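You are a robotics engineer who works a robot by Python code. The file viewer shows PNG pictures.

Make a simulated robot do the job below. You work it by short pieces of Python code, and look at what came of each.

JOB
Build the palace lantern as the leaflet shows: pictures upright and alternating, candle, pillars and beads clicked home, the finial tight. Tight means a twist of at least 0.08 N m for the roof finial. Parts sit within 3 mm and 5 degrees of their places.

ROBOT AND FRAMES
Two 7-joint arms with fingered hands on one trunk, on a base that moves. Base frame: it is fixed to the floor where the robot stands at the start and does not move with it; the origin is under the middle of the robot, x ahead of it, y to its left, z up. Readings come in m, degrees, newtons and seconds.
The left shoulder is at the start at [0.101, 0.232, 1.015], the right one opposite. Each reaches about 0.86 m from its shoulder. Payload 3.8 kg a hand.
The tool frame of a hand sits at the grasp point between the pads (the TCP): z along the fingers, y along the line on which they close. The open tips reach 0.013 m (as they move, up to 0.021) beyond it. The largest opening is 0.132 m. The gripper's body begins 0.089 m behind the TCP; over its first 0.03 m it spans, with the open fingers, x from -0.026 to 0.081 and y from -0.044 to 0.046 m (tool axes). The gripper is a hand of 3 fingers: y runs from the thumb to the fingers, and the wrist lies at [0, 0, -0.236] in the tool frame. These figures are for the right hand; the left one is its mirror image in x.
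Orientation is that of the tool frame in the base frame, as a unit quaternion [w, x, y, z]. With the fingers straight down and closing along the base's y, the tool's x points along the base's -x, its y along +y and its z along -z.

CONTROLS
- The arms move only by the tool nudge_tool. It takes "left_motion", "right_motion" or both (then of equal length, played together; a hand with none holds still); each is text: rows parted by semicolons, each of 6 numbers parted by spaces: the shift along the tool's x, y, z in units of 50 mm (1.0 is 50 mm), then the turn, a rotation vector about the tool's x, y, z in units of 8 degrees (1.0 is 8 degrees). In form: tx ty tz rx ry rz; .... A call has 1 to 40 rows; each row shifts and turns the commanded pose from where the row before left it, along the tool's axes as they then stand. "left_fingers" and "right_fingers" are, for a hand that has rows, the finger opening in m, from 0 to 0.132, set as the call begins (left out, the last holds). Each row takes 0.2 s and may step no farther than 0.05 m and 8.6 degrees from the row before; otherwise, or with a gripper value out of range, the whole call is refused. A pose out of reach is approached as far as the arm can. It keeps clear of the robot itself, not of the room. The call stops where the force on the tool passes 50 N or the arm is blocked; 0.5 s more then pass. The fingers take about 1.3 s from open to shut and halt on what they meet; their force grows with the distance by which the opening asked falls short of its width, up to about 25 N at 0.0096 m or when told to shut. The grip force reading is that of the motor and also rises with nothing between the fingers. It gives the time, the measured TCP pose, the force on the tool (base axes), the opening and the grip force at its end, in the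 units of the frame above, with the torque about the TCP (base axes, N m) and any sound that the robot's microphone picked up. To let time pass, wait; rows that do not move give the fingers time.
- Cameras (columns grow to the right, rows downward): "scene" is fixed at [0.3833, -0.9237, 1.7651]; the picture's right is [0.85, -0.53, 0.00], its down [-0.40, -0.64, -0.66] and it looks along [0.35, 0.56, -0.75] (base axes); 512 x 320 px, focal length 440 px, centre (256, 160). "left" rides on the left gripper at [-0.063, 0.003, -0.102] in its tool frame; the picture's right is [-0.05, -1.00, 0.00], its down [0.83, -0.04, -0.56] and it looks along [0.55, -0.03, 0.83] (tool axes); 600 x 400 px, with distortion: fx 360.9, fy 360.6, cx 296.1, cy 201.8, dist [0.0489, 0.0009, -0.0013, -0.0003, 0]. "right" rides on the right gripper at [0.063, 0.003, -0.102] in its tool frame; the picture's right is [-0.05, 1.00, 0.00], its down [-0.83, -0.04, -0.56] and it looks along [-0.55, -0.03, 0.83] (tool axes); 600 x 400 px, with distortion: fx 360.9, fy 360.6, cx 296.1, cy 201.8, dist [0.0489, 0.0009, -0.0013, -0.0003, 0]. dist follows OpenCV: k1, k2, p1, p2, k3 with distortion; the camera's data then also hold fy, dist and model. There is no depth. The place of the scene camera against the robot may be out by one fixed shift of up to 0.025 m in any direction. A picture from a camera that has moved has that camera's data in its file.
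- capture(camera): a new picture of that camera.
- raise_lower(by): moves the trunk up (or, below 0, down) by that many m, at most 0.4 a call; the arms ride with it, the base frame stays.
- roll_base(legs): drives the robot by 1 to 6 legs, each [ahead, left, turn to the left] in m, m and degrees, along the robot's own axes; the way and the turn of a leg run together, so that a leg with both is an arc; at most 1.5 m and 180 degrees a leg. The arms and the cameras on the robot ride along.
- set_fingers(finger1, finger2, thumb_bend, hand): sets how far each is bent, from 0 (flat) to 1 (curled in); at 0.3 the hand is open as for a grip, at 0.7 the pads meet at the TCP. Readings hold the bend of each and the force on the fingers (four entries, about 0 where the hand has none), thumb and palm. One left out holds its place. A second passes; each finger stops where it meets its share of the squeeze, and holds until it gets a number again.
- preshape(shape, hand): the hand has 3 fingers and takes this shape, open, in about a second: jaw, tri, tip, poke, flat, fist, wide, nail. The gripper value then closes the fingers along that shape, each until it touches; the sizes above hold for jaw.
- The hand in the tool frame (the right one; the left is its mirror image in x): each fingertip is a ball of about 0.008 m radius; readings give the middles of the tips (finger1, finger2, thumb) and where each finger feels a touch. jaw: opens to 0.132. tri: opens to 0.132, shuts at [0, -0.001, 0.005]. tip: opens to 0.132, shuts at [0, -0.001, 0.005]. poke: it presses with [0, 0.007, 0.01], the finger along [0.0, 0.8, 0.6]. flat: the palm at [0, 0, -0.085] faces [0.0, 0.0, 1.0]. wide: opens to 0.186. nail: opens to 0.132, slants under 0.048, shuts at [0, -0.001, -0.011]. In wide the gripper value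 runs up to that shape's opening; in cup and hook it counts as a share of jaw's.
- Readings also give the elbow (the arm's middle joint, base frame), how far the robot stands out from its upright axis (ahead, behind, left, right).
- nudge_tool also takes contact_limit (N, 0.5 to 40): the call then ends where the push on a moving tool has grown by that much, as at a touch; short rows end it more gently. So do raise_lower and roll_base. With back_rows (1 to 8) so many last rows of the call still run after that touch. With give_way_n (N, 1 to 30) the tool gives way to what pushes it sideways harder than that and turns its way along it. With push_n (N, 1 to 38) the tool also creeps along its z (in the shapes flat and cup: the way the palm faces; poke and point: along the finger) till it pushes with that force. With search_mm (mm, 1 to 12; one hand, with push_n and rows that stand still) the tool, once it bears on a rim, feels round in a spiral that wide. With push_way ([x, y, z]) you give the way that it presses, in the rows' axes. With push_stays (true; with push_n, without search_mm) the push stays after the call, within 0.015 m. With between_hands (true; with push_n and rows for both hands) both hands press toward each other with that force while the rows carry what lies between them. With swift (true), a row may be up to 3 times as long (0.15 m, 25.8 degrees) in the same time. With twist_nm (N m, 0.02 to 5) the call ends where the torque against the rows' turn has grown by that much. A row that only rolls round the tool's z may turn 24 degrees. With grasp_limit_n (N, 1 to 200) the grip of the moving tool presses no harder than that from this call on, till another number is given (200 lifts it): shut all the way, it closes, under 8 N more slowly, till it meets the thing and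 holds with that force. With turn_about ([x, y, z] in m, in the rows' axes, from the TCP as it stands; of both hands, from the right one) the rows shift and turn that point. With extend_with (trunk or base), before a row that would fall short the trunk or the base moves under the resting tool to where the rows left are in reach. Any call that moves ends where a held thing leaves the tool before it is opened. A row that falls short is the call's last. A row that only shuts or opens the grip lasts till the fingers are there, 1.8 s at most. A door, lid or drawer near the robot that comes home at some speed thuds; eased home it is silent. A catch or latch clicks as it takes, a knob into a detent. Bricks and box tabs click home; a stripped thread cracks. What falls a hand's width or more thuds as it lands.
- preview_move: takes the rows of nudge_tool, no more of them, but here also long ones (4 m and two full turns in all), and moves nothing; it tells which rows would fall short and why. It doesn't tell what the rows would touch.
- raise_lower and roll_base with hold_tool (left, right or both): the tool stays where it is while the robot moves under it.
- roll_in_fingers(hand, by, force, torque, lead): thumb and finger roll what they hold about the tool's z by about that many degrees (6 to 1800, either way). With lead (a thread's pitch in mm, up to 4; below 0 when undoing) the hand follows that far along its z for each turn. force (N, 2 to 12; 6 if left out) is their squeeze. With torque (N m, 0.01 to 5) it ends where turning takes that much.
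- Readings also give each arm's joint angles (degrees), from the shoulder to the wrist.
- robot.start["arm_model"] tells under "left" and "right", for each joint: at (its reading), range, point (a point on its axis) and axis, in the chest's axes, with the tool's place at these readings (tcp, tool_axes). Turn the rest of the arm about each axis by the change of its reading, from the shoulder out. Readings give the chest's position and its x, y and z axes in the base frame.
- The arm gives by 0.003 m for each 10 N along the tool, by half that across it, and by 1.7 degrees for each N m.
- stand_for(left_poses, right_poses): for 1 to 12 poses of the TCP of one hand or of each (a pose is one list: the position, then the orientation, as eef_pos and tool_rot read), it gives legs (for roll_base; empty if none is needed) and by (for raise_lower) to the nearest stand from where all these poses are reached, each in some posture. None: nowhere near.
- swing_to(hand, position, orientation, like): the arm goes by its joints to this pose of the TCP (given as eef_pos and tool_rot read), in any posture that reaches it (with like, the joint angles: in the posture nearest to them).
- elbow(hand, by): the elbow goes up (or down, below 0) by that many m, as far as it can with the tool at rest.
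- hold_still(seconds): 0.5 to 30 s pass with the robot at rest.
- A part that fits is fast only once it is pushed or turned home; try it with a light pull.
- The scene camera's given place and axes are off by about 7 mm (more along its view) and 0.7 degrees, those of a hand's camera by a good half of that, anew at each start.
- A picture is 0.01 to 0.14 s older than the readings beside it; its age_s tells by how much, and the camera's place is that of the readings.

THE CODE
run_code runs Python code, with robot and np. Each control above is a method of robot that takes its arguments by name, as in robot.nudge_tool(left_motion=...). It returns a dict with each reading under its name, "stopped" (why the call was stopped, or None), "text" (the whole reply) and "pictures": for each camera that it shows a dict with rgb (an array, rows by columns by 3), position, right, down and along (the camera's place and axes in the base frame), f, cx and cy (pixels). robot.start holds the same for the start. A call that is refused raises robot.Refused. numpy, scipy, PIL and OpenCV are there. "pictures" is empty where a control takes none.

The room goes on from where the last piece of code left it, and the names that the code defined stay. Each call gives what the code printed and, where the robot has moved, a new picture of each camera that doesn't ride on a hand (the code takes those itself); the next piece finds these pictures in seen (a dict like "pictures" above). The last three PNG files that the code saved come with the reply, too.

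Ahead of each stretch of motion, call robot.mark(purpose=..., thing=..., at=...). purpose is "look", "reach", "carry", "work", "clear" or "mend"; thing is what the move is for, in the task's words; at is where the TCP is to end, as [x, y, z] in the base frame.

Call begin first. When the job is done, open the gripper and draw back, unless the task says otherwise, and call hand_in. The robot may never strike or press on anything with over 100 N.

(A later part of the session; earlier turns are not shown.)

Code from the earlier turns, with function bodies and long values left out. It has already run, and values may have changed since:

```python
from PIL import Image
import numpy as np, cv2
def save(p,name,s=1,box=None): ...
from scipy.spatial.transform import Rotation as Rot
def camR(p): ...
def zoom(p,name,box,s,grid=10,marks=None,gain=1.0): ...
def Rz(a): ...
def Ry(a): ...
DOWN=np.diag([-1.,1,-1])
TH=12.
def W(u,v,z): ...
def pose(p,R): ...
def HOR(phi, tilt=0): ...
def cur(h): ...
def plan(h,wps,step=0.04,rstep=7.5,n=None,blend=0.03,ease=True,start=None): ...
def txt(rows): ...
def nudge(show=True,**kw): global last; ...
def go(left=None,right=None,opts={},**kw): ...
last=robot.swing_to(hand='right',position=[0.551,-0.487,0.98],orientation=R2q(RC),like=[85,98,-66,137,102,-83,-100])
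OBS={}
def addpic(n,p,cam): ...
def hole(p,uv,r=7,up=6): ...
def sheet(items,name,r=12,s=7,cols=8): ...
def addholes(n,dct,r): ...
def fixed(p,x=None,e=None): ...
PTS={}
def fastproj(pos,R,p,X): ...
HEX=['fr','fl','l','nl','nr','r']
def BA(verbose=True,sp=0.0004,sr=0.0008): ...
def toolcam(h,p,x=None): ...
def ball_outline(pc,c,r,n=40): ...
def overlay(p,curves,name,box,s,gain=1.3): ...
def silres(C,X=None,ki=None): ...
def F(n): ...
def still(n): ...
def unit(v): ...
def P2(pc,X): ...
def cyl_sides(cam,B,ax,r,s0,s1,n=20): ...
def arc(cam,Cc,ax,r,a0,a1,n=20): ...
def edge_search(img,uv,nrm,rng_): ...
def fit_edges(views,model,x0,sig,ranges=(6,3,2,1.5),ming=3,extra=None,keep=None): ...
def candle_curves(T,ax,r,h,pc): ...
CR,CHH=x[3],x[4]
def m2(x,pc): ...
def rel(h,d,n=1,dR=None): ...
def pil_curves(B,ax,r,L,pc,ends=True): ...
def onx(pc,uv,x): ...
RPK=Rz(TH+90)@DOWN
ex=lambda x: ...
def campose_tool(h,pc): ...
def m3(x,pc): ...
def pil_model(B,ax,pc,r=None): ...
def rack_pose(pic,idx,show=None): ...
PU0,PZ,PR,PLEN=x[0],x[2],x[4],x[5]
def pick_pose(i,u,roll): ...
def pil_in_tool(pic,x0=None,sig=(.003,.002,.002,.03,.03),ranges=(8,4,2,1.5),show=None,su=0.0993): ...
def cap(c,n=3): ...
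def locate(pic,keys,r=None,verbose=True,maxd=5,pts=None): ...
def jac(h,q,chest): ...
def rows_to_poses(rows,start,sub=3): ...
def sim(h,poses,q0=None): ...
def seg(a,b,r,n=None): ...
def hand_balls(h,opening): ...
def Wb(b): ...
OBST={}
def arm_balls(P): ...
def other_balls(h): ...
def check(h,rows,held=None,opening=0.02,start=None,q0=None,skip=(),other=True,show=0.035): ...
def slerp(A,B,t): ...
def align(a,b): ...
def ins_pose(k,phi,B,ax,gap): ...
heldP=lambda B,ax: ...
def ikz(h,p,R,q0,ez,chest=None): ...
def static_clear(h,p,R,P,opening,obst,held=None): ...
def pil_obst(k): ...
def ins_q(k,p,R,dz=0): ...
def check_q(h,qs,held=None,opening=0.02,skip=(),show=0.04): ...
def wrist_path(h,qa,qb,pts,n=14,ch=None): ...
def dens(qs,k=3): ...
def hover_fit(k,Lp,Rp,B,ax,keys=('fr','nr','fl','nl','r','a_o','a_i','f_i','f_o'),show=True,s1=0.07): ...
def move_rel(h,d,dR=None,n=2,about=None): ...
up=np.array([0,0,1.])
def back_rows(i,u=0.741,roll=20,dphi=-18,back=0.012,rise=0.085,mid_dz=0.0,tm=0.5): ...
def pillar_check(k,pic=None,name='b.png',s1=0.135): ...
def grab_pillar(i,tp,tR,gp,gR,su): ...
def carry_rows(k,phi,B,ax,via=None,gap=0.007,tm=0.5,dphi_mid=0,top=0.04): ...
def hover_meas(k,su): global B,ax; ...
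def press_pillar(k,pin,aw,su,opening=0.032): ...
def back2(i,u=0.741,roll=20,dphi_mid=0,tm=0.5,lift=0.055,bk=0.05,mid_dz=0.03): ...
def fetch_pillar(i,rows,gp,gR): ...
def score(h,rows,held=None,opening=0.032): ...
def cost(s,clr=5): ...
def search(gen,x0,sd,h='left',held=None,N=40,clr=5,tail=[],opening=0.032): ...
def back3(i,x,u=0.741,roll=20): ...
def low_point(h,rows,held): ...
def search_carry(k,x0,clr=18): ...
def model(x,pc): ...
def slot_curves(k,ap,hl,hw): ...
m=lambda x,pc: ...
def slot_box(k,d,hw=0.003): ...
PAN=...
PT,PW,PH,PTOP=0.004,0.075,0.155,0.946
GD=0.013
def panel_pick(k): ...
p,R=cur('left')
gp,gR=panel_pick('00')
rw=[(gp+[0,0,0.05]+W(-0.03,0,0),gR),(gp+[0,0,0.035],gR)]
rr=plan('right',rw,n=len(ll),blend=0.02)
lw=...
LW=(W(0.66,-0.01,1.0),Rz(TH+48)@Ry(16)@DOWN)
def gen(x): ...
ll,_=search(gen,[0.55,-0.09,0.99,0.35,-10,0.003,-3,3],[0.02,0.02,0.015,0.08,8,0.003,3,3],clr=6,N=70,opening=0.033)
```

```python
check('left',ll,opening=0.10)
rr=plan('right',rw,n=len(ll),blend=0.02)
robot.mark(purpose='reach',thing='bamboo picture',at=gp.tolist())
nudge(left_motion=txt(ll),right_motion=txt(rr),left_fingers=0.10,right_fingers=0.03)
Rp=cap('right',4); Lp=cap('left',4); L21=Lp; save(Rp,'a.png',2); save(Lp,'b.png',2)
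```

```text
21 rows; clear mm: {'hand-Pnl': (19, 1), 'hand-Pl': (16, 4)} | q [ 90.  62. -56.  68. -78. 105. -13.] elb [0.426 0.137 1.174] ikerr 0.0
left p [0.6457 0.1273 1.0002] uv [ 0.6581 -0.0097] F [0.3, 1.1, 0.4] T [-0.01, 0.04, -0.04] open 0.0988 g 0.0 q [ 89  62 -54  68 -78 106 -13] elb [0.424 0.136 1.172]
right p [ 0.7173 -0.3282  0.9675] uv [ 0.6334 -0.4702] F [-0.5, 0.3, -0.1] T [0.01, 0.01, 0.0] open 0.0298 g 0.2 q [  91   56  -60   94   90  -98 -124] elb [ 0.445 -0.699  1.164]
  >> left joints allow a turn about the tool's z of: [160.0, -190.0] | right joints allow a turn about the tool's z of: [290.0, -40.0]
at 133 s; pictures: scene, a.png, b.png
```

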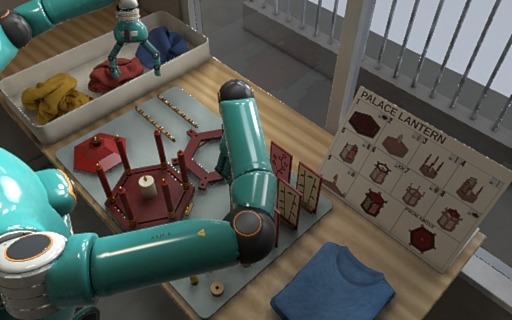

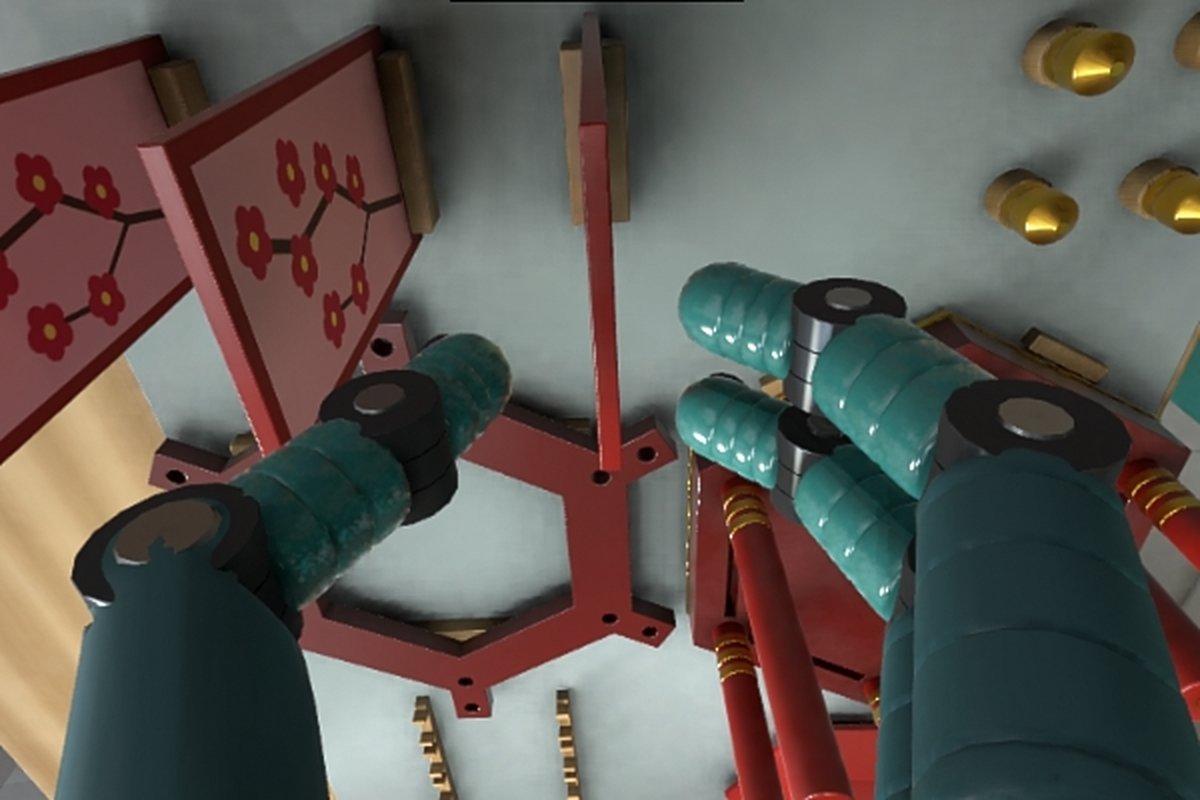

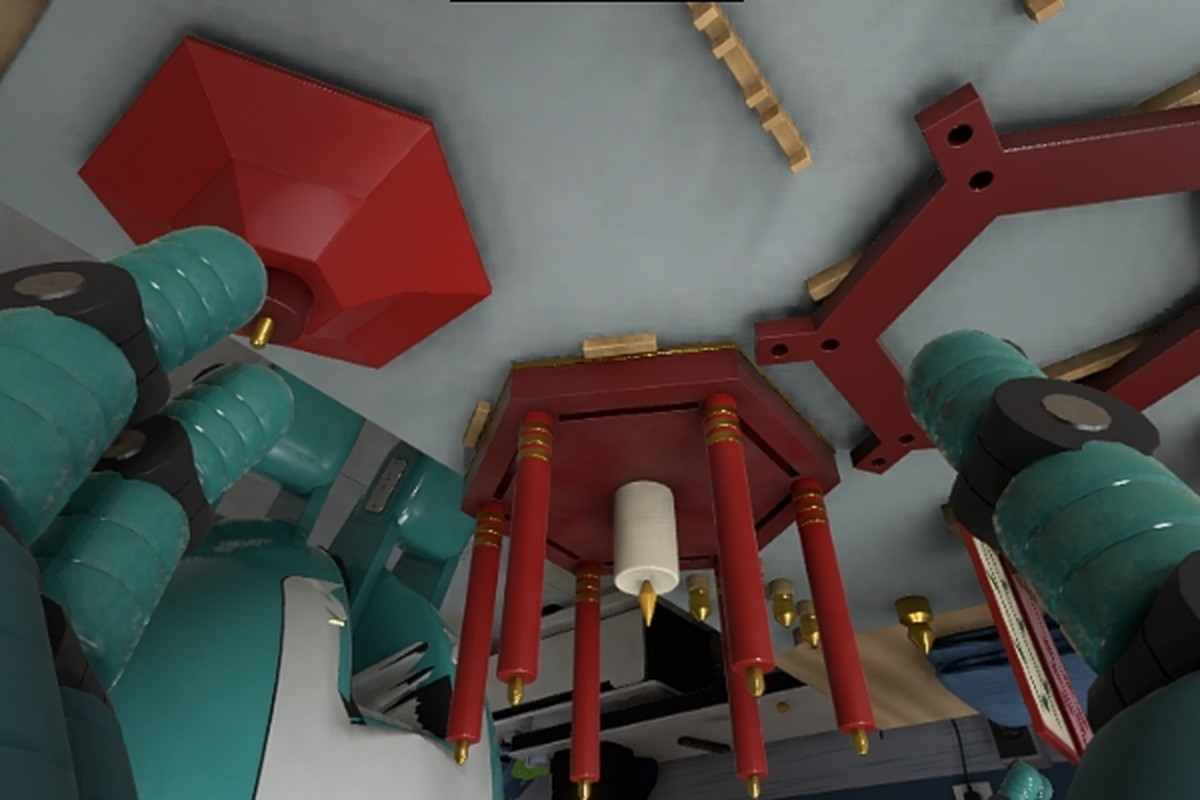

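```python
addpic('L21',L21,'left'); PTS['e_i']=PTS['e_o']+W(0,-0.025,0)
OBS['L21'].update(locate(L21,['e_o','e_i','f_o','f_i','a_o','a_i'])[1])
R21=Rp; addpic('R21',R21,'right'); OBS['R21'].update(locate(R21,['e_o','e_i','f_o','f_i','a_o','a_i','c_o','b_o'])[1])
BA(1); BZ=PTS['c'][2]
pc=F('L21'); cv=[]
def pillar_curves(k,pc,d=np.zeros(3),aw=up):
    o=pc['position']; Bw=PTS[k]+d; T=Bw+aw*PLEN
    return cyl_sides(o,Bw,aw,PR,0.035,PLEN-0.002,16)+[arc(o,T-aw*0.0003,aw,PR-0.0002,100,150,6),arc(o,T-aw*0.0003,aw,PR-0.0002,210,260,6)]+cyl_sides(o,Bw,aw,0.0034,PLEN+0.003,PLEN+0.007,3)
for k in HEX:
    x,sd,q=fit_edges([pc],lambda x,pc:pillar_curves(k,pc,np.array([0,0,x[0]]),unit([x[1],x[2],1])),[0,0,0],[.002,.004,.004],ranges=(2,1.5,1.2)); print(k,round(x[0]*1000,1),np.degrees(x[1:]).round(2),q)
    cv+=[(P2(pc,c),(0,255,0)) for c in pillar_curves(k,pc)]
cv+=[(P2(pc,c),(0,255,0)) for c in candle_curves(PTS['c']+up*CHH,up,CR,CHH,pc)]
overlay(L21,cv,'a.png',(210,180,450,400),5)
def panel_curves(T,Rm,cam,full=True):
    """T: middle of the top edge; Rm columns: along width (toward the camera), normal, down"""
    a,n,d=Rm.T; L=lambda A,B,k:np.linspace(A,B,k); o=[]
    for s in (1,-1):
        e=T+n*s*PT/2
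        o+=[L(e+a*(PW/2-0.002),e+a*0.019,6),L(e-a*0.02,e-a*(PW/2-0.002),6),L(e+a*PW/2+d*0.004,e+a*PW/2+d*(PH-0.003),22)]
    o+=[L(T+a*PW/2-n*0.0012,T+a*PW/2+n*0.0012,4),L(T-a*PW/2-n*0.0012,T-a*PW/2+n*0.0012,4)]
    return o
def panel_in_tool(pic,z0=-GD,x0=None,show='b.png',ranges=(7,3,2,1.5),sig=(.003,.002,.002,.03,.015,.03)):
    tc=toolcam('right',pic)
    def un(x): return np.array([x[0],x[1],z0+x[2]]),Rot.from_rotvec(x[3:]).as_matrix()
    m=lambda x,pc:panel_curves(*un(x),pc['position'])
    x,sd,q=fit_edges([tc],m,np.zeros(6) if x0 is None else x0,sig,ranges=ranges,ming=2.5)
    T,Rm=un(x); print('panel top in tool mm',(T*1000).round(1),'rot deg',np.degrees(x[3:]).round(2),'sd',(sd[:3]*1000).round(1),np.degrees(sd[3:]).round(2),q,'foot',((T+Rm[:,2]*PH)*1000).round(1))
    if show: overlay(pic,[(P2(tc,c),(0,255,0)) for c in m(x,tc)],show,(230,0,370,330),3.5)
    return T,Rm
pr=F('R21'); tp,tR=campose_tool('right',pr); Tw=W(*PAN['00'],PTOP); T0=tR.T@(Tw-tp); print(T0*1000)
T,Rm=panel_in_tool(R21,z0=T0[2],x0=np.r_[T0[:2],0,0,0,0],ranges=(3,2,1.5))
```

```text
locate {'e_o': 0.1, 'e_i': 0.3, 'f_o': 0.1, 'f_i': 0.3, 'a_o': 0.1, 'a_i': 0.1} [ 0.4  0.2  0.1 -0.6  1.1 -0.3]
locate {'e_o': 0.0, 'e_i': 0.1, 'f_o': 0.2, 'f_i': 0.2, 'a_o': 0.2, 'a_i': 0.1, 'c_o': 0.1, 'b_o': 0.7} [-1.4 -0.4  0.9  0.3 -0.9  2. ]
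scene [ 6.6 -9.7 -7.9] [ 0.03  0.28 -0.07] sd [4.  4.5 2.6] [0.2  0.19 0.14]
left [-1.9 -0.8  7.5] [ 0.04 -0.03 -0.02] sd [0.3 0.3 0.3] [0.07 0.06 0.06]
right [-0.4 -1.9 -8.6] [-0.43  0.22  0.35] sd [0.3 0.3 0.4] [0.05 0.06 0.05]
{'S0': (0.13, 0.4, [0.0, -0.0, -0.0]), 'R0': (0.19, 0.7, [0.0, -0.7, -0.2]), 'R1': (0.14, 0.2, [-0.6, 0.0, 0.4]), 'R3': (0.24, 1.2, [0.5, 0.2, -0.3]), 'L2': (0.24, 0.7, [0.0, 0.0, -0.5]), 'R4': (0.18, 0.4, [0.4, 0.1, -0.1]), 'L3': (0.08, 0.2, [-0.2, 0.1, 0.2]), 'R6': (0.16, 0.3, [0.9, -0.4, -0.4]), 'R8': (0.12, 0.5, [-1.0, -0.1, 0.7]), 'L10': (0.29, 0.7, [-0.3, 0.1, 0.4]), 'R10': (0.13, 0.3, [0.2, 0.4, 0.3]), 'L20': (0.11, 0.2, [-0.2, -1.3, -0.1]), 'L21': (0.1, 0.2, [0.2, 0.2, -0.0]), 'R21': (0.12, 0.2, [-1.1, -0.3, 0.2])}
fr 0.8 [-0.37 -0.01] (0.22, 50, 50)
fl 1.4 [-0.29  0.06] (0.26, 50, 50)
l 1.1 [-0.24  0.1 ] (0.17, 47, 50)
nl 0.6 [-0.26  0.16] (0.17, 50, 50)
nr 0.8 [-0.28  0.11] (0.2, 46, 48)
r 0.8 [-0.3   0.05] (0.24, 46, 50)
[ 0.8004  0.1347 21.8351]
panel top in tool mm [ 3.7  1.7 14.1] rot deg [-0.21  4.32 -0.04] sd [0.3 0.1 0.9] [0.11 0.64 0.13] (0.35, 48, 58) foot [ 15.3   2.2 168.7]
at 133 s; pictures: a.png, b.png
```

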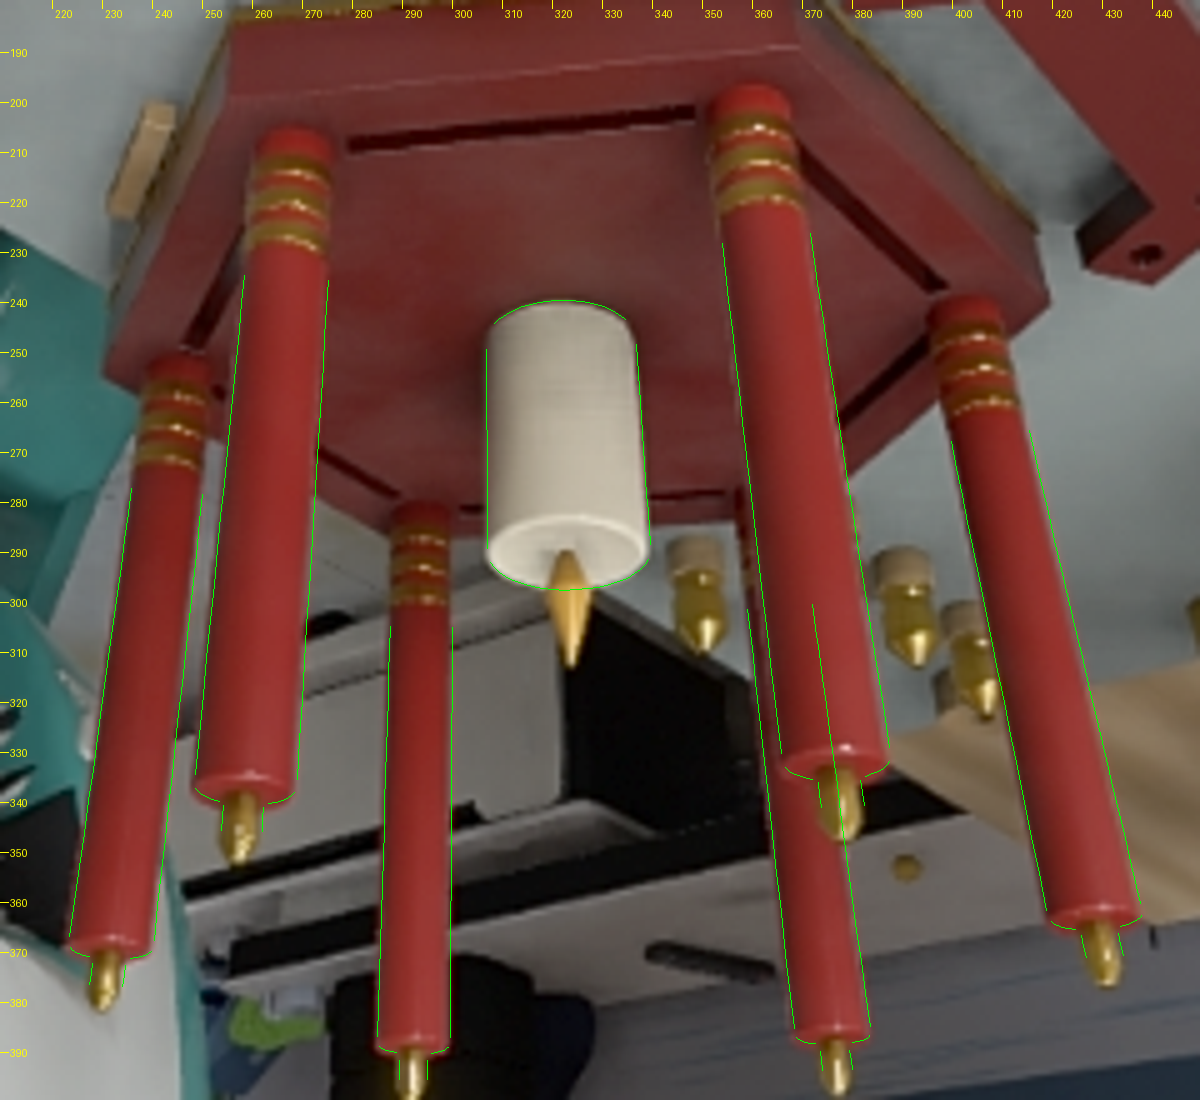

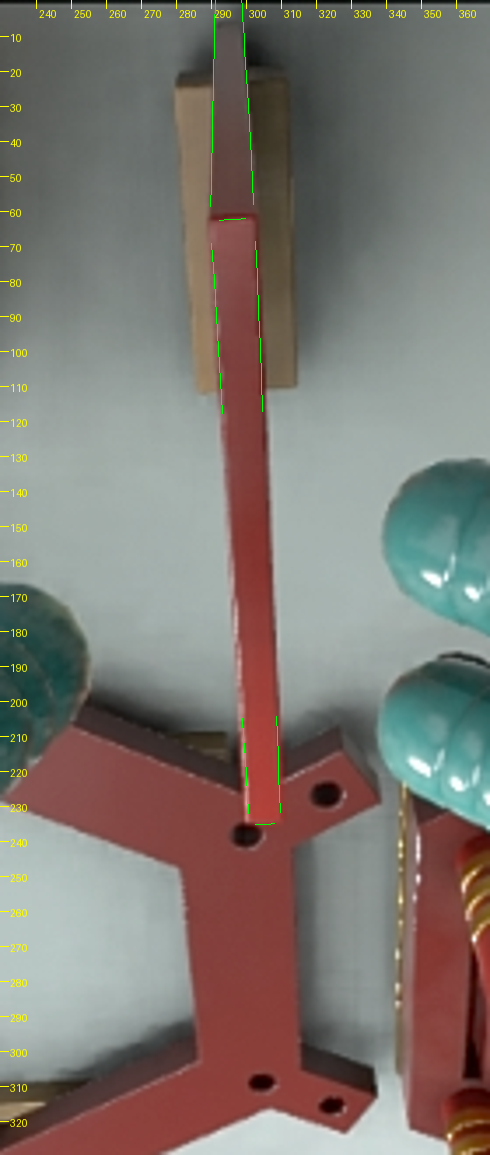

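```python
PLEN_TOP=0.142
def panel_curves(T,Rm,cam,th=None):
    a,n,d=Rm.T; L=lambda A,B,k:np.linspace(A,B,k); o=[]; th=th or PT
    for s in (1,-1):
        e=T+n*s*th/2
        o+=[L(e+a*(PW/2-0.002),e+a*0.019,6),L(e-a*0.02,e-a*(PW/2-0.002),6),L(e+a*PW/2+d*0.004,e+a*PW/2+d*(PH-0.006),22)]
    o+=[L(T+a*PW/2-n*0.001,T+a*PW/2+n*0.001,5),L(T-a*PW/2-n*0.001,T-a*PW/2+n*0.001,5),L(T+a*PW/2+d*PH-n*0.001,T+a*PW/2+d*PH+n*0.001,5)]
    return o
def panel_in_tool(pic,z0=-GD,x0=None,show='b.png',ranges=(7,3,2,1.5),sig=(.002,.002,.001,.03,.008,.03,.0004)):
    tc=toolcam('right',pic)
    def un(x): return np.array([x[0],x[1],z0+x[2]]),Rot.from_rotvec(x[3:6]).as_matrix()
    m=lambda x,pc:panel_curves(*un(x),pc['position'],x[6])
    x,sd,q=fit_edges([tc],m,np.r_[np.zeros(6) if x0 is None else x0,0.0042],sig,ranges=ranges,ming=2.5)
    T,Rm=un(x); print('panel top mm',(T*1000).round(1),'rot deg',np.degrees(x[3:6]).round(2),'th',round(x[6]*1000,1),q,'foot',((T+Rm[:,2]*PH)*1000).round(1))
    if show: overlay(pic,[(P2(tc,c),(0,255,0)) for c in m(x,tc)],show,(230,0,370,330),3.5)
    return T,Rm
T,Rm=panel_in_tool(R21,z0=T0[2],x0=np.r_[T0[:2],0,0,0,0],ranges=(3,2,1.5))
print(last['right_fingertips'])
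```

```text
panel top mm [ 1.7  1.6 19.3] rot deg [0.04 0.21 0.17] th 4.9 (0.13, 81, 83) foot [  2.3   1.5 174.3]
[[0.0124, 0.0221, 0.0047], [-0.0117, 0.0228, 0.0057], [-0.0002, -0.0234, 0.0036]]
at 133 s; pictures: b.png
```

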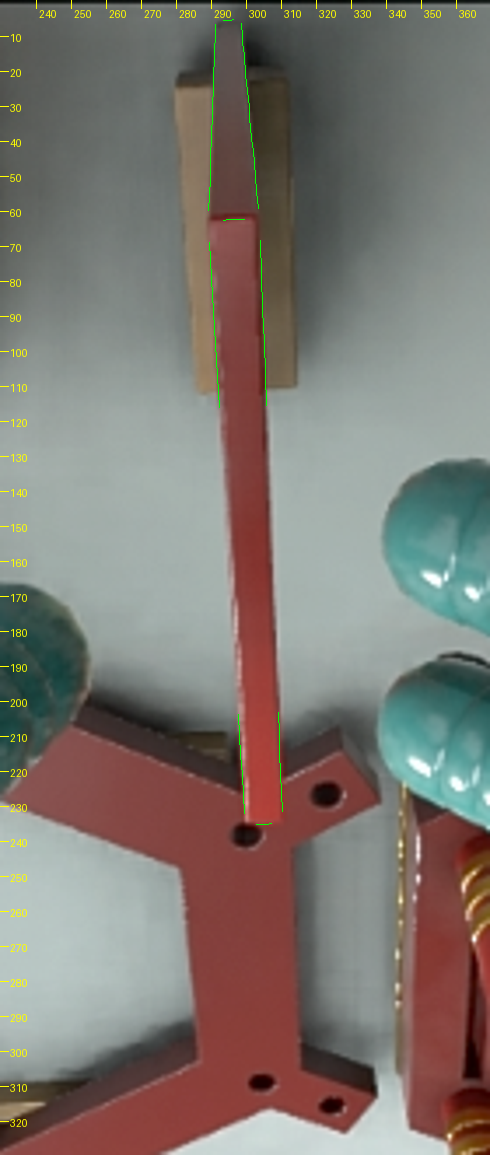

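```python
views=[F('R21'),F('R10'),F('R0'),F('R1')]
def box_edges(u,v,w,t,z1,z0,pc,which):
    L=lambda A,B,k=12:np.linspace(W(*A),W(*B),k); o=[]; a,b=v-w/2,v+w/2; n,f=u-t/2,u+t/2
    E={'nr':L((n,a,z0+.02),(n,a,z1-.004)),'fr':L((f,a,z0+.02),(f,a,z1-.004)),'nl':L((n,b,z0+.02),(n,b,z1-.004)),'tn':L((n,a+.003,z1),(n,b-.003,z1)),'tf':L((f,a+.003,z1),(f,b-.003,z1)),
       'tr':L((u-.001,a,z1),(u+.001,a,z1),4),'tl':L((u-.001,b,z1),(u+.001,b,z1),4),'br':L((u-.001,a,z0),(u+.001,a,z0),4)}
    return [E[k] for k in which]
def m(x,pc):
    w,t,z1,z0,u0,v0,u1,v1=x
    if pc is views[0]: return box_edges(u0,v0,w,t,z1,z0,pc,['nr','fr','tn','tf','tr','tl','br'])
    if pc is views[1]: return box_edges(u0,v0,w,t,z1,z0,pc,['fr','tr','br'])+box_edges(u1,v1,w,t,z1,z0,pc,['nl'])
    if pc is views[2]: return box_edges(u0,v0,w,t,z1,z0,pc,['fr','nl','tf'])+box_edges(u1,v1,w,t,z1,z0,pc,['nr','nl','tf'])
    return box_edges(u1,v1,w,t,z1,z0,pc,['fr','nl','tf','tr','tl'])
x,sd,q=fit_edges(views,m,[0.0755,0.0045,0.9465,0.791,*PAN['00'],*PAN['01']],[.002,.001,.002,.002,.002,.002,.002,.002],ranges=(2.5,1.5,1.2)); print(x*1000,sd*1000,q)
zoom(R21,'a.png',(270,0,330,80),12,gain=1.3)
```

```text
[  75.5209    4.8917  947.1629  790.7571  631.5197 -473.1828  632.2756 -573.029 ] [0.1491 0.0742 0.1565 0.6723 0.0367 0.1009 0.1704 0.0932] (0.25, 197, 208)
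at 133 s; pictures: a.png
```

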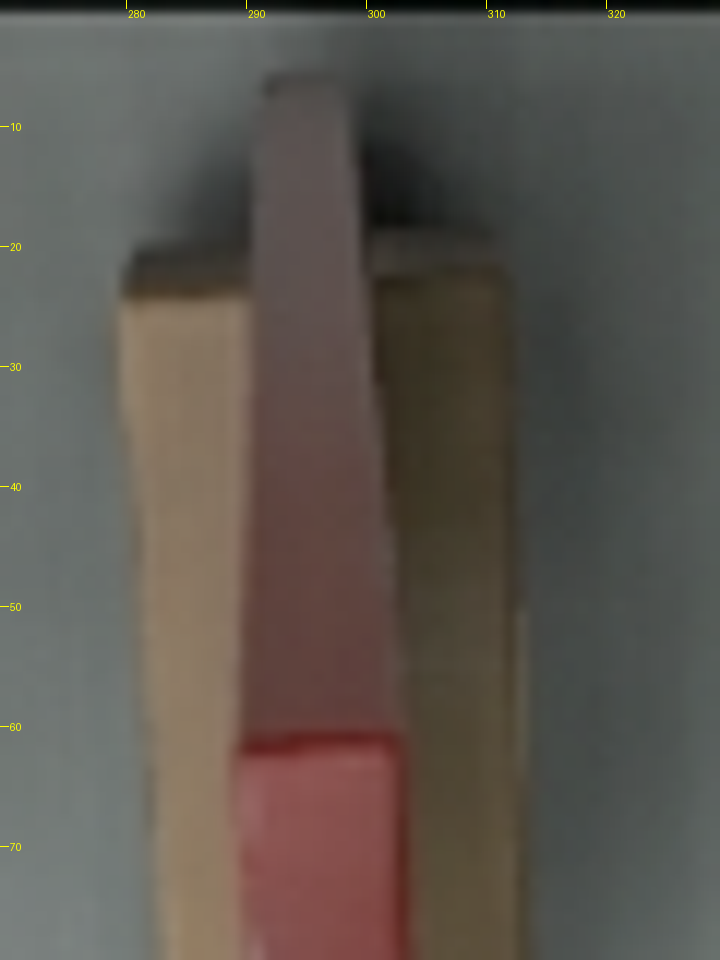

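```python
PT,PW,PTOP=0.0049,0.0755,0.9472; PH=0.156
def panel_in_tool(pic,z0=-GD,x0=None,show='b.png',ranges=(7,3,2,1.5),sig=(.002,.002,.001,.03,.008,.03,.0002)):
    tc=toolcam('right',pic)
    def un(x): return np.array([x[0],x[1],z0+x[2]]),Rot.from_rotvec(x[3:6]).as_matrix()
    m=lambda x,pc:panel_curves(*un(x),pc['position'],x[6])
    x,sd,q=fit_edges([tc],m,np.r_[np.zeros(6) if x0 is None else x0,PT],sig,ranges=ranges,ming=2.5)
    T,Rm=un(x); print('panel top mm',(T*1000).round(1),'rot deg',np.degrees(x[3:6]).round(2),'th',round(x[6]*1000,1),q,'foot',((T+Rm[:,2]*PH)*1000).round(1))
    if show: overlay(pic,[(P2(tc,c),(0,255,0)) for c in m(x,tc)],show,(230,0,370,330),3.5)
    return T,Rm
T,Rm=panel_in_tool(R21,z0=0.0206,x0=np.r_[0.001,0.0015,0,0,0,0],ranges=(3,2,1.5),show=None)
def grab_panel(T,Rm):
    p,R=cur('right'); yaw=Rot.from_matrix(Rm).as_rotvec()[2]
    rows=plan('right',[(p+R@(T-[0,0.0,-GD]),R@Rot.from_rotvec([0,0,yaw]).as_matrix())],n=4)
    nudge(right_motion=txt(rows),right_fingers=0.02,show=False)
    T,Rm=panel_in_tool(cap('right'),show=None)
    if abs(T[1])>0.002: nudge(right_motion='0 %.4f 0 0 0 0'%(T[1]/0.05),show=False)
    nudge(right_motion=still(1),right_fingers=0.0); print(last['right_finger forces'],last['right_fingertips'])
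    return panel_in_tool(cap('right'))
T,Rm=grab_panel(T,Rm)
```

```text
panel top mm [ 1.3  1.6 20.2] rot deg [0.04 0.21 0.17] th 4.9 (0.13, 81, 83) foot [  1.9   1.5 176.2]
panel top mm [  0.2  -1.2 -13.1] rot deg [ 0.04  0.11 -0.17] th 5.0 (0.16, 76, 83) foot [  0.5  -1.3 142.9]
right p [ 0.7142 -0.3316  0.9346] uv [ 0.6296 -0.4728] F [1.0, -0.7, 0.4] T [0.02, 0.02, -0.03] open 0.0002 g 24.8 q [  88   56  -62   94   88  -94 -123] elb [ 0.443 -0.704  1.152]
  >> right joints allow a turn about the tool's z of: [290.0, -40.0]
[11.4, 11.0, 0.1, 0.1, 22.3, 0.0] [[0.0112, 0.0081, 0.0047], [-0.0113, 0.0095, 0.005], [-0.0004, -0.0071, 0.0036]]
panel top mm [  0.4   1.6 -13.5] rot deg [ 1.12 -0.22 -0.4 ] th 4.9 (0.14, 81, 82) foot [ -0.2  -1.4 142.5]
at 135 s; pictures: scene, b.png
```

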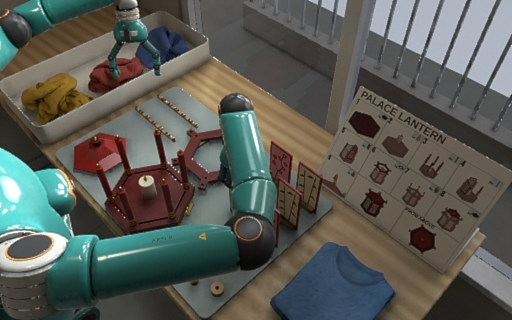

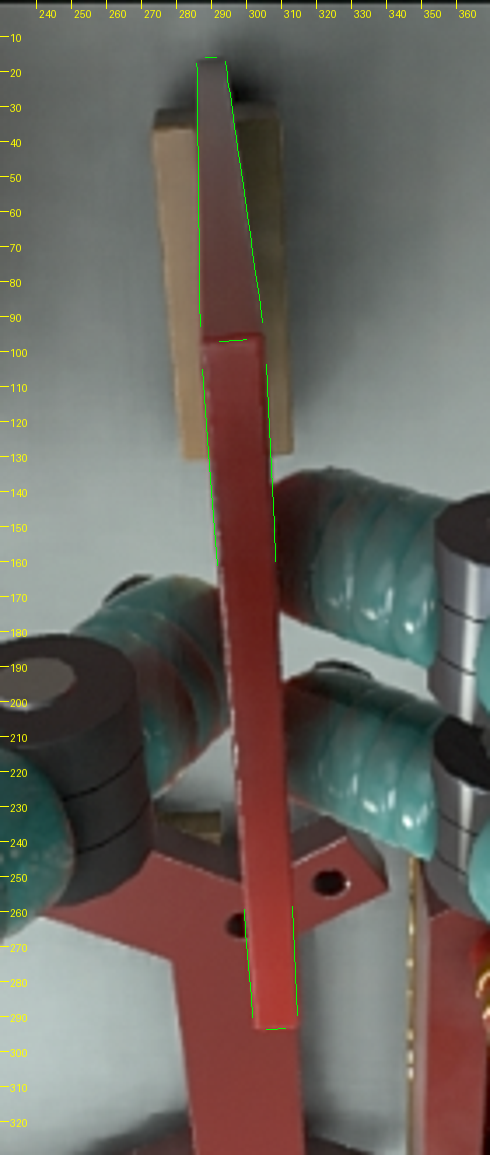

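```python
BH=12.07
def slot_frame(k):
    a=np.radians(BH+60*k); n=np.array([np.cos(a),np.sin(a),0]); return PTS['c']+n*0.0866,n
PSI={0:90,3:90,1:150,4:150,2:30,5:30}
def slot_pose(k,T,Rm,gap,psi=None):
    c,n=slot_frame(k); Rw=Rz(BH+(PSI[k] if psi is None else psi))@DOWN; R=Rw@Rm.T
    return c+up*gap-R@(T+Rm[:,2]*PH),R
def heldPanel(T,Rm): return np.concatenate([seg(T+Rm[:,2]*d-Rm[:,0]*0.0353,T+Rm[:,2]*d+Rm[:,0]*0.0353,0.0025) for d in np.linspace(0.0025,PH-0.0025,12)])
for k in HEX: OBST['P'+k]=np.concatenate([seg(PTS[k]+[0,0,0.008],PTS[k]+[0,0,PLEN-0.006],0.009),seg(PTS[k]+[0,0,PLEN],PTS[k]+[0,0,PLEN+0.01],0.0035)])
del OBST['panel00']
p,R=cur('right'); hp,hR=slot_pose(5,T,np.eye(3),0.168)
way=[(p+[0,0,0.04],R),(p+W(-0.02,0.01,0.17),slerp(R,hR,0.3)),(hp+W(0.02,-0.025,0.008),slerp(R,hR,0.9)),(hp,hR)]
rows=plan('right',way,blend=0.025)
dn=[np.array([0,0,0.9,0,0,0])]*4
check('right',rows,heldPanel(T,Rm),opening=0.005); check('right',rows+dn,heldPanel(T,Rm),opening=0.025); print(robot.preview_move(right_motion=txt(rows+dn))['text'].split('\n')[0])
```

```text
12 rows; clear mm: {'held-panel01': (24, 1), 'held-Pr': (18, 12), 'held-Pfr': (18, 12), 'held-table': (5, 1)} | q [ 118.   48.  -64.   98.  112. -104.  -39.] elb [ 0.458 -0.622  1.285] ikerr 0.0
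16 rows; clear mm: {'hand-Pr': (25, 16), 'hand-Pfr': (24, 16), 'held-panel01': (24, 1), 'held-Pr': (3, 16), 'held-Pfr': (2, 15), 'held-table': (5, 1), 'held-base': (-12, 16)} | q [ 97.  45. -68. 109.  92. -93. -35.] elb [ 0.476 -0.638  1.17 ] ikerr 0.0
every row is in reach
at 135 s; pictures: scene
```

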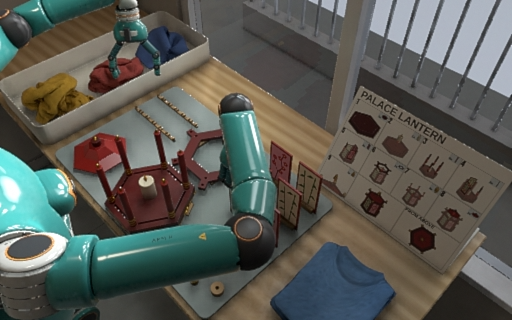

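```python
robot.mark(purpose='carry',thing='bamboo picture',at=slot_pose(5,T,np.eye(3),-0.014)[0].tolist())
nudge(right_motion=txt(rows))
Rp=cap('right',4); Lp=cap('left',4); save(Rp,'a.png',2); save(Lp,'c.png',2)
T,Rm=panel_in_tool(Rp,x0=[0.0004,0.0016,-0.0005,0.02,0,-0.005],ranges=(9,4,2,1.5))
```

```text
right p [ 0.5946 -0.226   1.1319] uv [ 0.5346 -0.3447] F [-0.8, 1.0, 0.3] T [0.0, 0.0, -0.03] open 0.0004 g 24.7 q [ 122   50  -70   98  114 -100  -42] elb [ 0.448 -0.623  1.303]
  >> right joints allow a turn about the tool's z of: [250.0, -130.0]
panel top mm [  0.3   2.2 -13.6] rot deg [ 2.82 -0.03 -0.97] th 4.9 (0.17, 73, 83) foot [  0.2  -5.5 142.2]
at 138 s; pictures: scene, a.png, c.png, b.png
```

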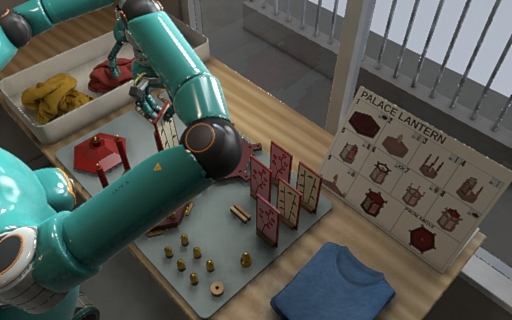

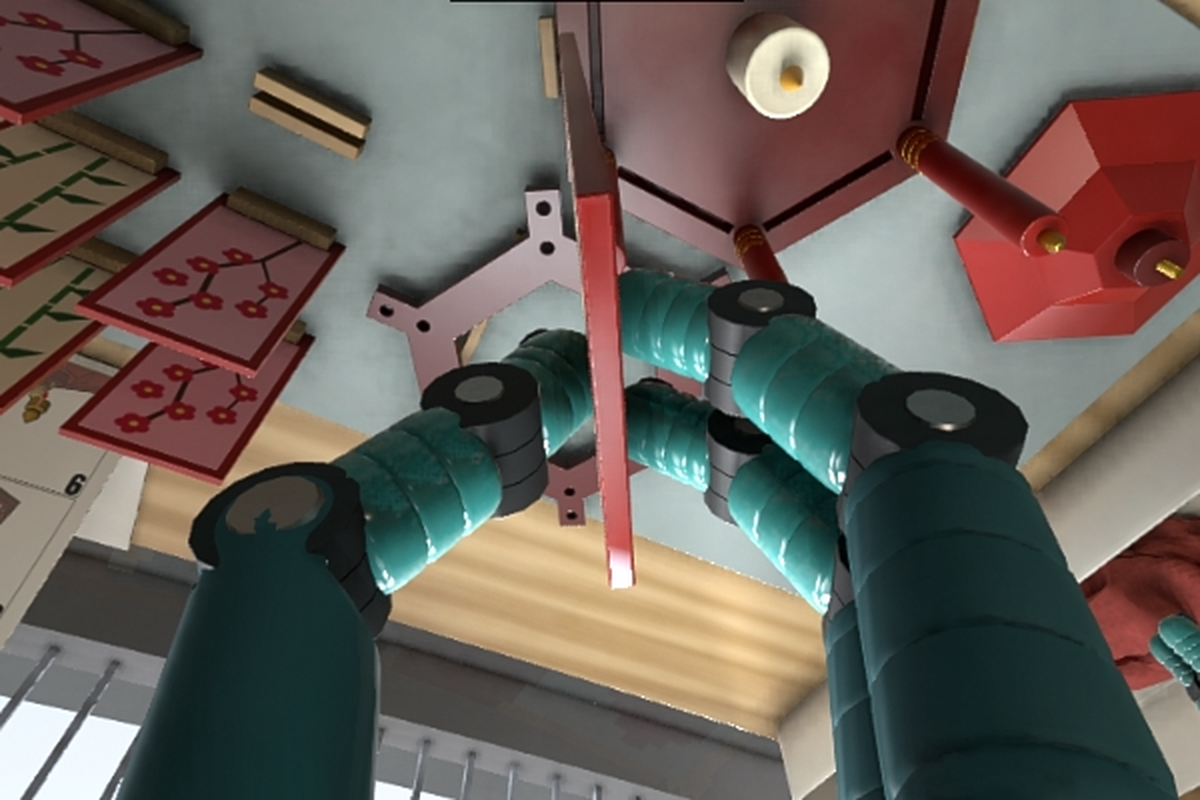

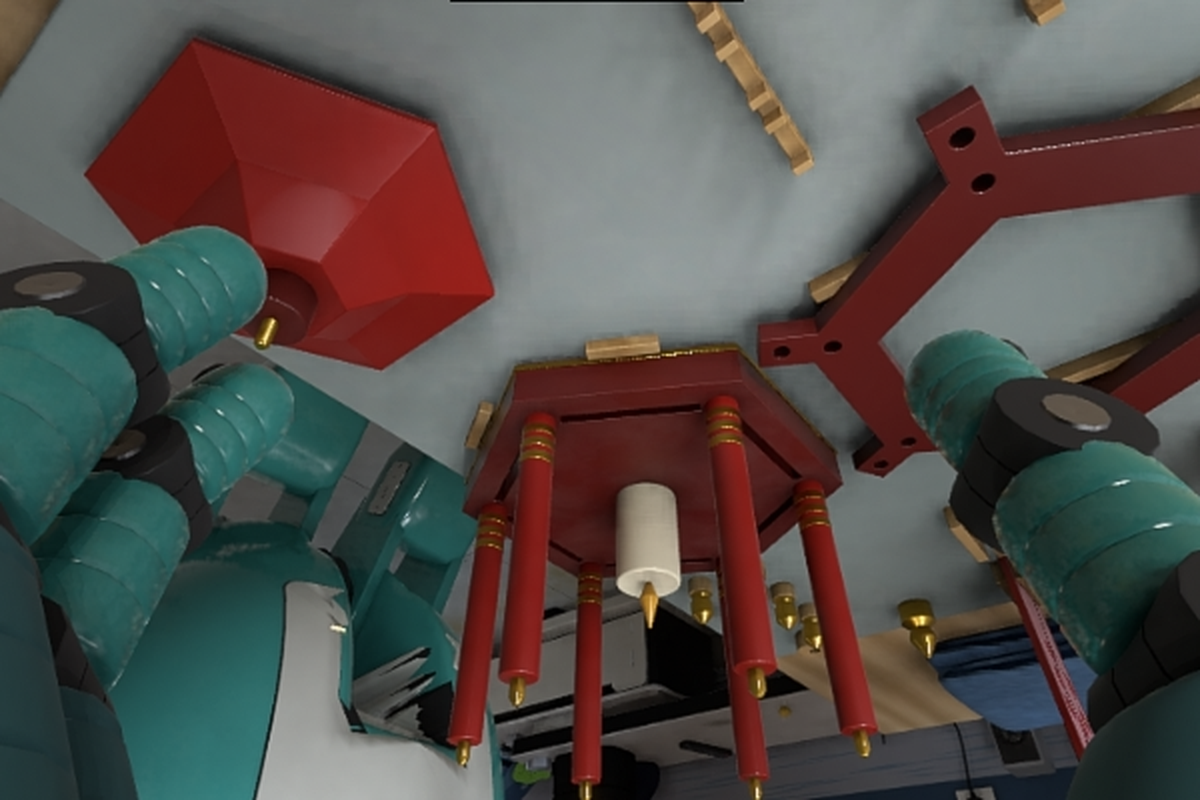

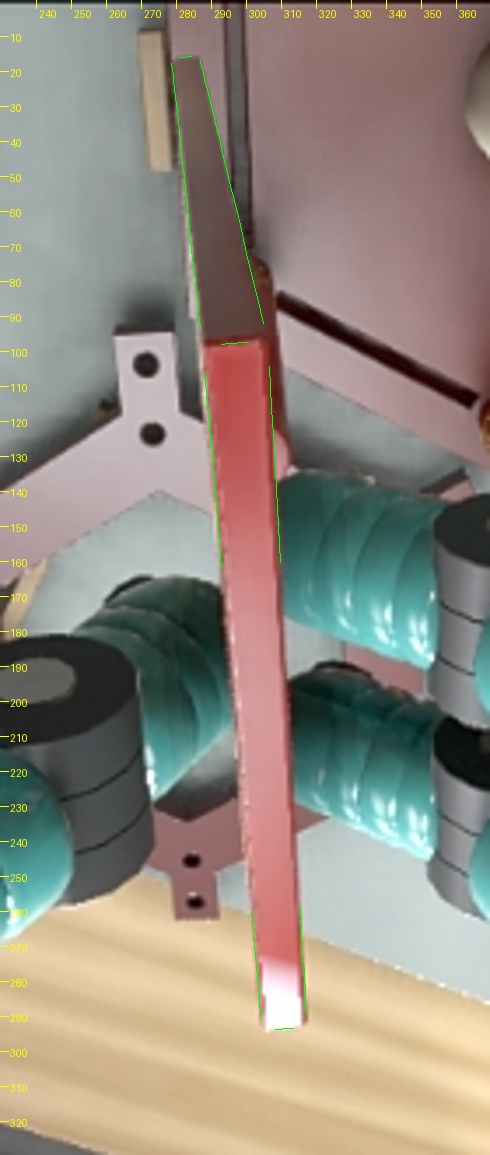

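```python
FILLED=[]
CROWN_ON_TABLE=['a_o','a_i','b_o','b_i','c_o','c_i','d_o','e_o','e_i','f_o','f_i']
def finger_mask(pic,h,extra=None):
    m=np.zeros((400,600),np.uint8); tc=toolcam(h,pic); b=hand_balls(h,last[h+'_opening'])
    b=b[b[:,2]>-0.095]
    if extra is not None: b=np.concatenate([b,extra])
    c=(b[:,:3]-tc['position'])@camR(tc); ok=c[:,2]>0.012
    for x,r,cc in zip(P2(tc,b[ok,:3]),b[ok,3],c[ok]):
        if np.abs(x).max()<3000: cv2.circle(m,(int(x[0]),int(x[1])),int(r*361/cc[2]*np.linalg.norm(cc)/cc[2]*1.05+4),1,-1)
    return m
def circ(c,r,n=14):
    t=np.linspace(0,2*np.pi,n); return c+r*np.c_[np.cos(t),np.sin(t),0*t]
def lantern_curves(o,crown=True):
    cs=[]
    for k in range(6):
        if k not in FILLED: cs+=slot_curves(k,0.0866,0.0386,0.003)[:2]
    for k in HEX:
        T=PTS[k]+up*(PLEN_TOP-0.0004); cs+=[arc(o,T,up,PR-0.0001,100,260,12)]+cyl_sides(o,PTS[k],up,PR,0.04,0.135,8)
    cs+=[arc(o,PTS['c']+up*(CHH-0.0005),up,CR-0.0002,100,260,10)]
    if crown: cs+=[circ(PTS[k],0.0041) for k in CROWN_ON_TABLE if k in PTS]
    return cs
def locate_edges(pic,h,extra=None,curves=None,show=None,ranges=(3,2,1.5),box=(0,0,600,400),s=2):
    pc0=fixed(pic); mp,mR=cur(h); cp,cR=campose_tool(h,pc0)
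    pc0['position']=pc0['position']+(mp-cp)/2
    R0_=camR(pc0); o0=pc0['position']; cs=(curves or lantern_curves)(o0)
    cs=[c for c in cs if (((c-o0)@R0_)[:,2]>0.03).all() and (np.abs(((c-o0)@R0_)[:,:2]/((c-o0)@R0_)[:,2:]).max()<1.5)]
    mask=finger_mask(pic,h,extra)
    def cam(x): return o0+R0_@x[:3],R0_@Rot.from_rotvec(x[3:6]).as_matrix()
    def model(x,pc):
        on,Rn=cam(x); M=R0_@Rn.T; return [(c-on)@M.T+o0 for c in cs]
    keep=lambda vi,uv: mask[np.clip(uv[:,1],0,399).astype(int),np.clip(uv[:,0],0,599).astype(int)]==0
    x,sd,q=fit_edges([pc0],model,np.zeros(6),[.0006]*3+[.001]*3,ranges=ranges,ming=5,keep=keep)
    on,Rn=cam(x); pc=dict(pc0); pc['position']=on; pc['right'],pc['down'],pc['along']=Rn.T
    print('located',(x*1000).round(1),q)
    if show: overlay(pic,[(P2(pc,c),(0,255,0)) for c in cs],show,box,s)
    return pc
pc=locate_edges(Rp,'right',heldPanel(T,Rm),show='a.png'); tp,tR=campose_tool('right',pc); print((tp-cur('right')[0])*1000)
def panel_err(k,tp,tR,T,Rm):
    c,n=slot_frame(k); t=np.cross(up,n); f=tp+tR@(T+Rm[:,2]*PH); A=tR@Rm
    a=A[:,0]*np.sign(A[:,0]@t)
    print('foot mm: out %.1f along %.1f up %.1f | lean out %.2f, lean along %.2f, yaw %.2f'%((f-c)@n*1000,(f-c)@t*1000,(f-c)[2]*1000,np.degrees(-A[:,2]@n),np.degrees(-A[:,2]@t),np.degrees(-a@n)))
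panel_err(5,tp,tR,T,Rm)
```

```text
located [ 1.  -0.5 -0.   0.2  0.1  1.9] (0.12, 187, 197)
[-1.1013 -0.1111  0.32  ]
foot mm: out 8.1 along 1.8 up 168.3 | lean out -2.84, lean along -0.09, yaw 1.17
at 138 s; pictures: a.png
```

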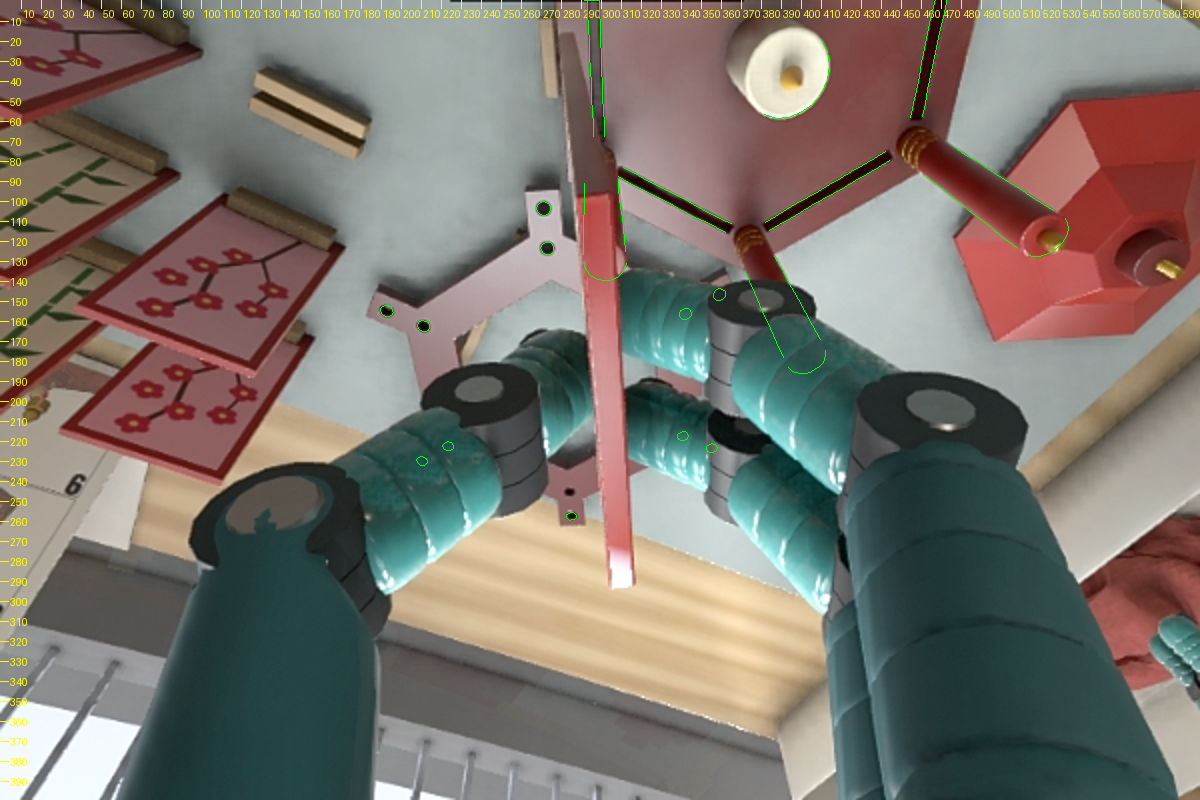

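```python
def lower_panel(k,tp,tR,T,Rm,gap=0.005):
    a=slot_pose(k,T,Rm,0.152); b=slot_pose(k,T,Rm,gap)
    rows=plan('right',[a],start=(tp,tR),n=1,ease=False)+plan('right',[b],start=a,step=0.035)
    nudge(right_motion=txt(rows))
def meas_panel(k,T,Rm,ranges=(4,2,1.5)):
    Rp=cap('right',4); x0=np.r_[T-[0,0,-GD],Rot.from_matrix(Rm).as_rotvec()]
    T,Rm=panel_in_tool(Rp,x0=x0,ranges=ranges,show=None,sig=(.0005,.001,.0005,.02,.003,.01,.0002))
    pc=locate_edges(Rp,'right',heldPanel(T,Rm)); tp,tR=campose_tool('right',pc); panel_err(k,tp,tR,T,Rm)
    tc=toolcam('right',Rp); cv=[(P2(pc,c),(0,255,0)) for c in lantern_curves(pc['position']) if ((c-pc['position'])@camR(pc))[:,2].min()>0.03]+[(P2(tc,c),(255,255,0)) for c in panel_curves(T,Rm,tc['position'])]
    im=Image.new('RGB',(1500,800)); im.paste(overlay(Rp,cv,'a.png',(0,0,600,400),1.5,gain=1.2),(0,0)); im.paste(overlay(Rp,cv,'a.png',(255,0,330,100),8,gain=1.4),(900,0)); im.save('a.png')
    return tp,tR,T,Rm,Rp
lower_panel(5,tp,tR,T,Rm)
tp,tR,T,Rm,Rp=meas_panel(5,T,Rm)
Lp=cap('left',4); zoom(Lp,'b.png',(300,220,450,400),6,gain=1.4); save(Rp,'c.png',2)
```

```text
right p [ 0.5911 -0.2257  0.9691] uv [ 0.5313 -0.3437] F [0.3, -0.5, 0.7] T [0.0, -0.03, 0.01] open 0.0008 g 24.9 q [108  50 -78 109 101 -83 -37] elb [ 0.466 -0.644  1.226]
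  >> right joints allow a turn about the tool's z of: [250.0, -130.0]
panel top mm [  0.4   1.9 -13.8] rot deg [ 2.53 -0.1  -1.02] th 5.1 (0.45, 58, 82) foot [  0.1  -5.  142. ]
located [-0.2 -1.5 -0.4 -3.3 -0.2  0.9] (0.2, 137, 142)
foot mm: out -1.7 along -1.0 up 5.7 | lean out 0.55, lean along -0.15, yaw -0.08
at 140 s; pictures: scene, a.png, b.png, c.png
```

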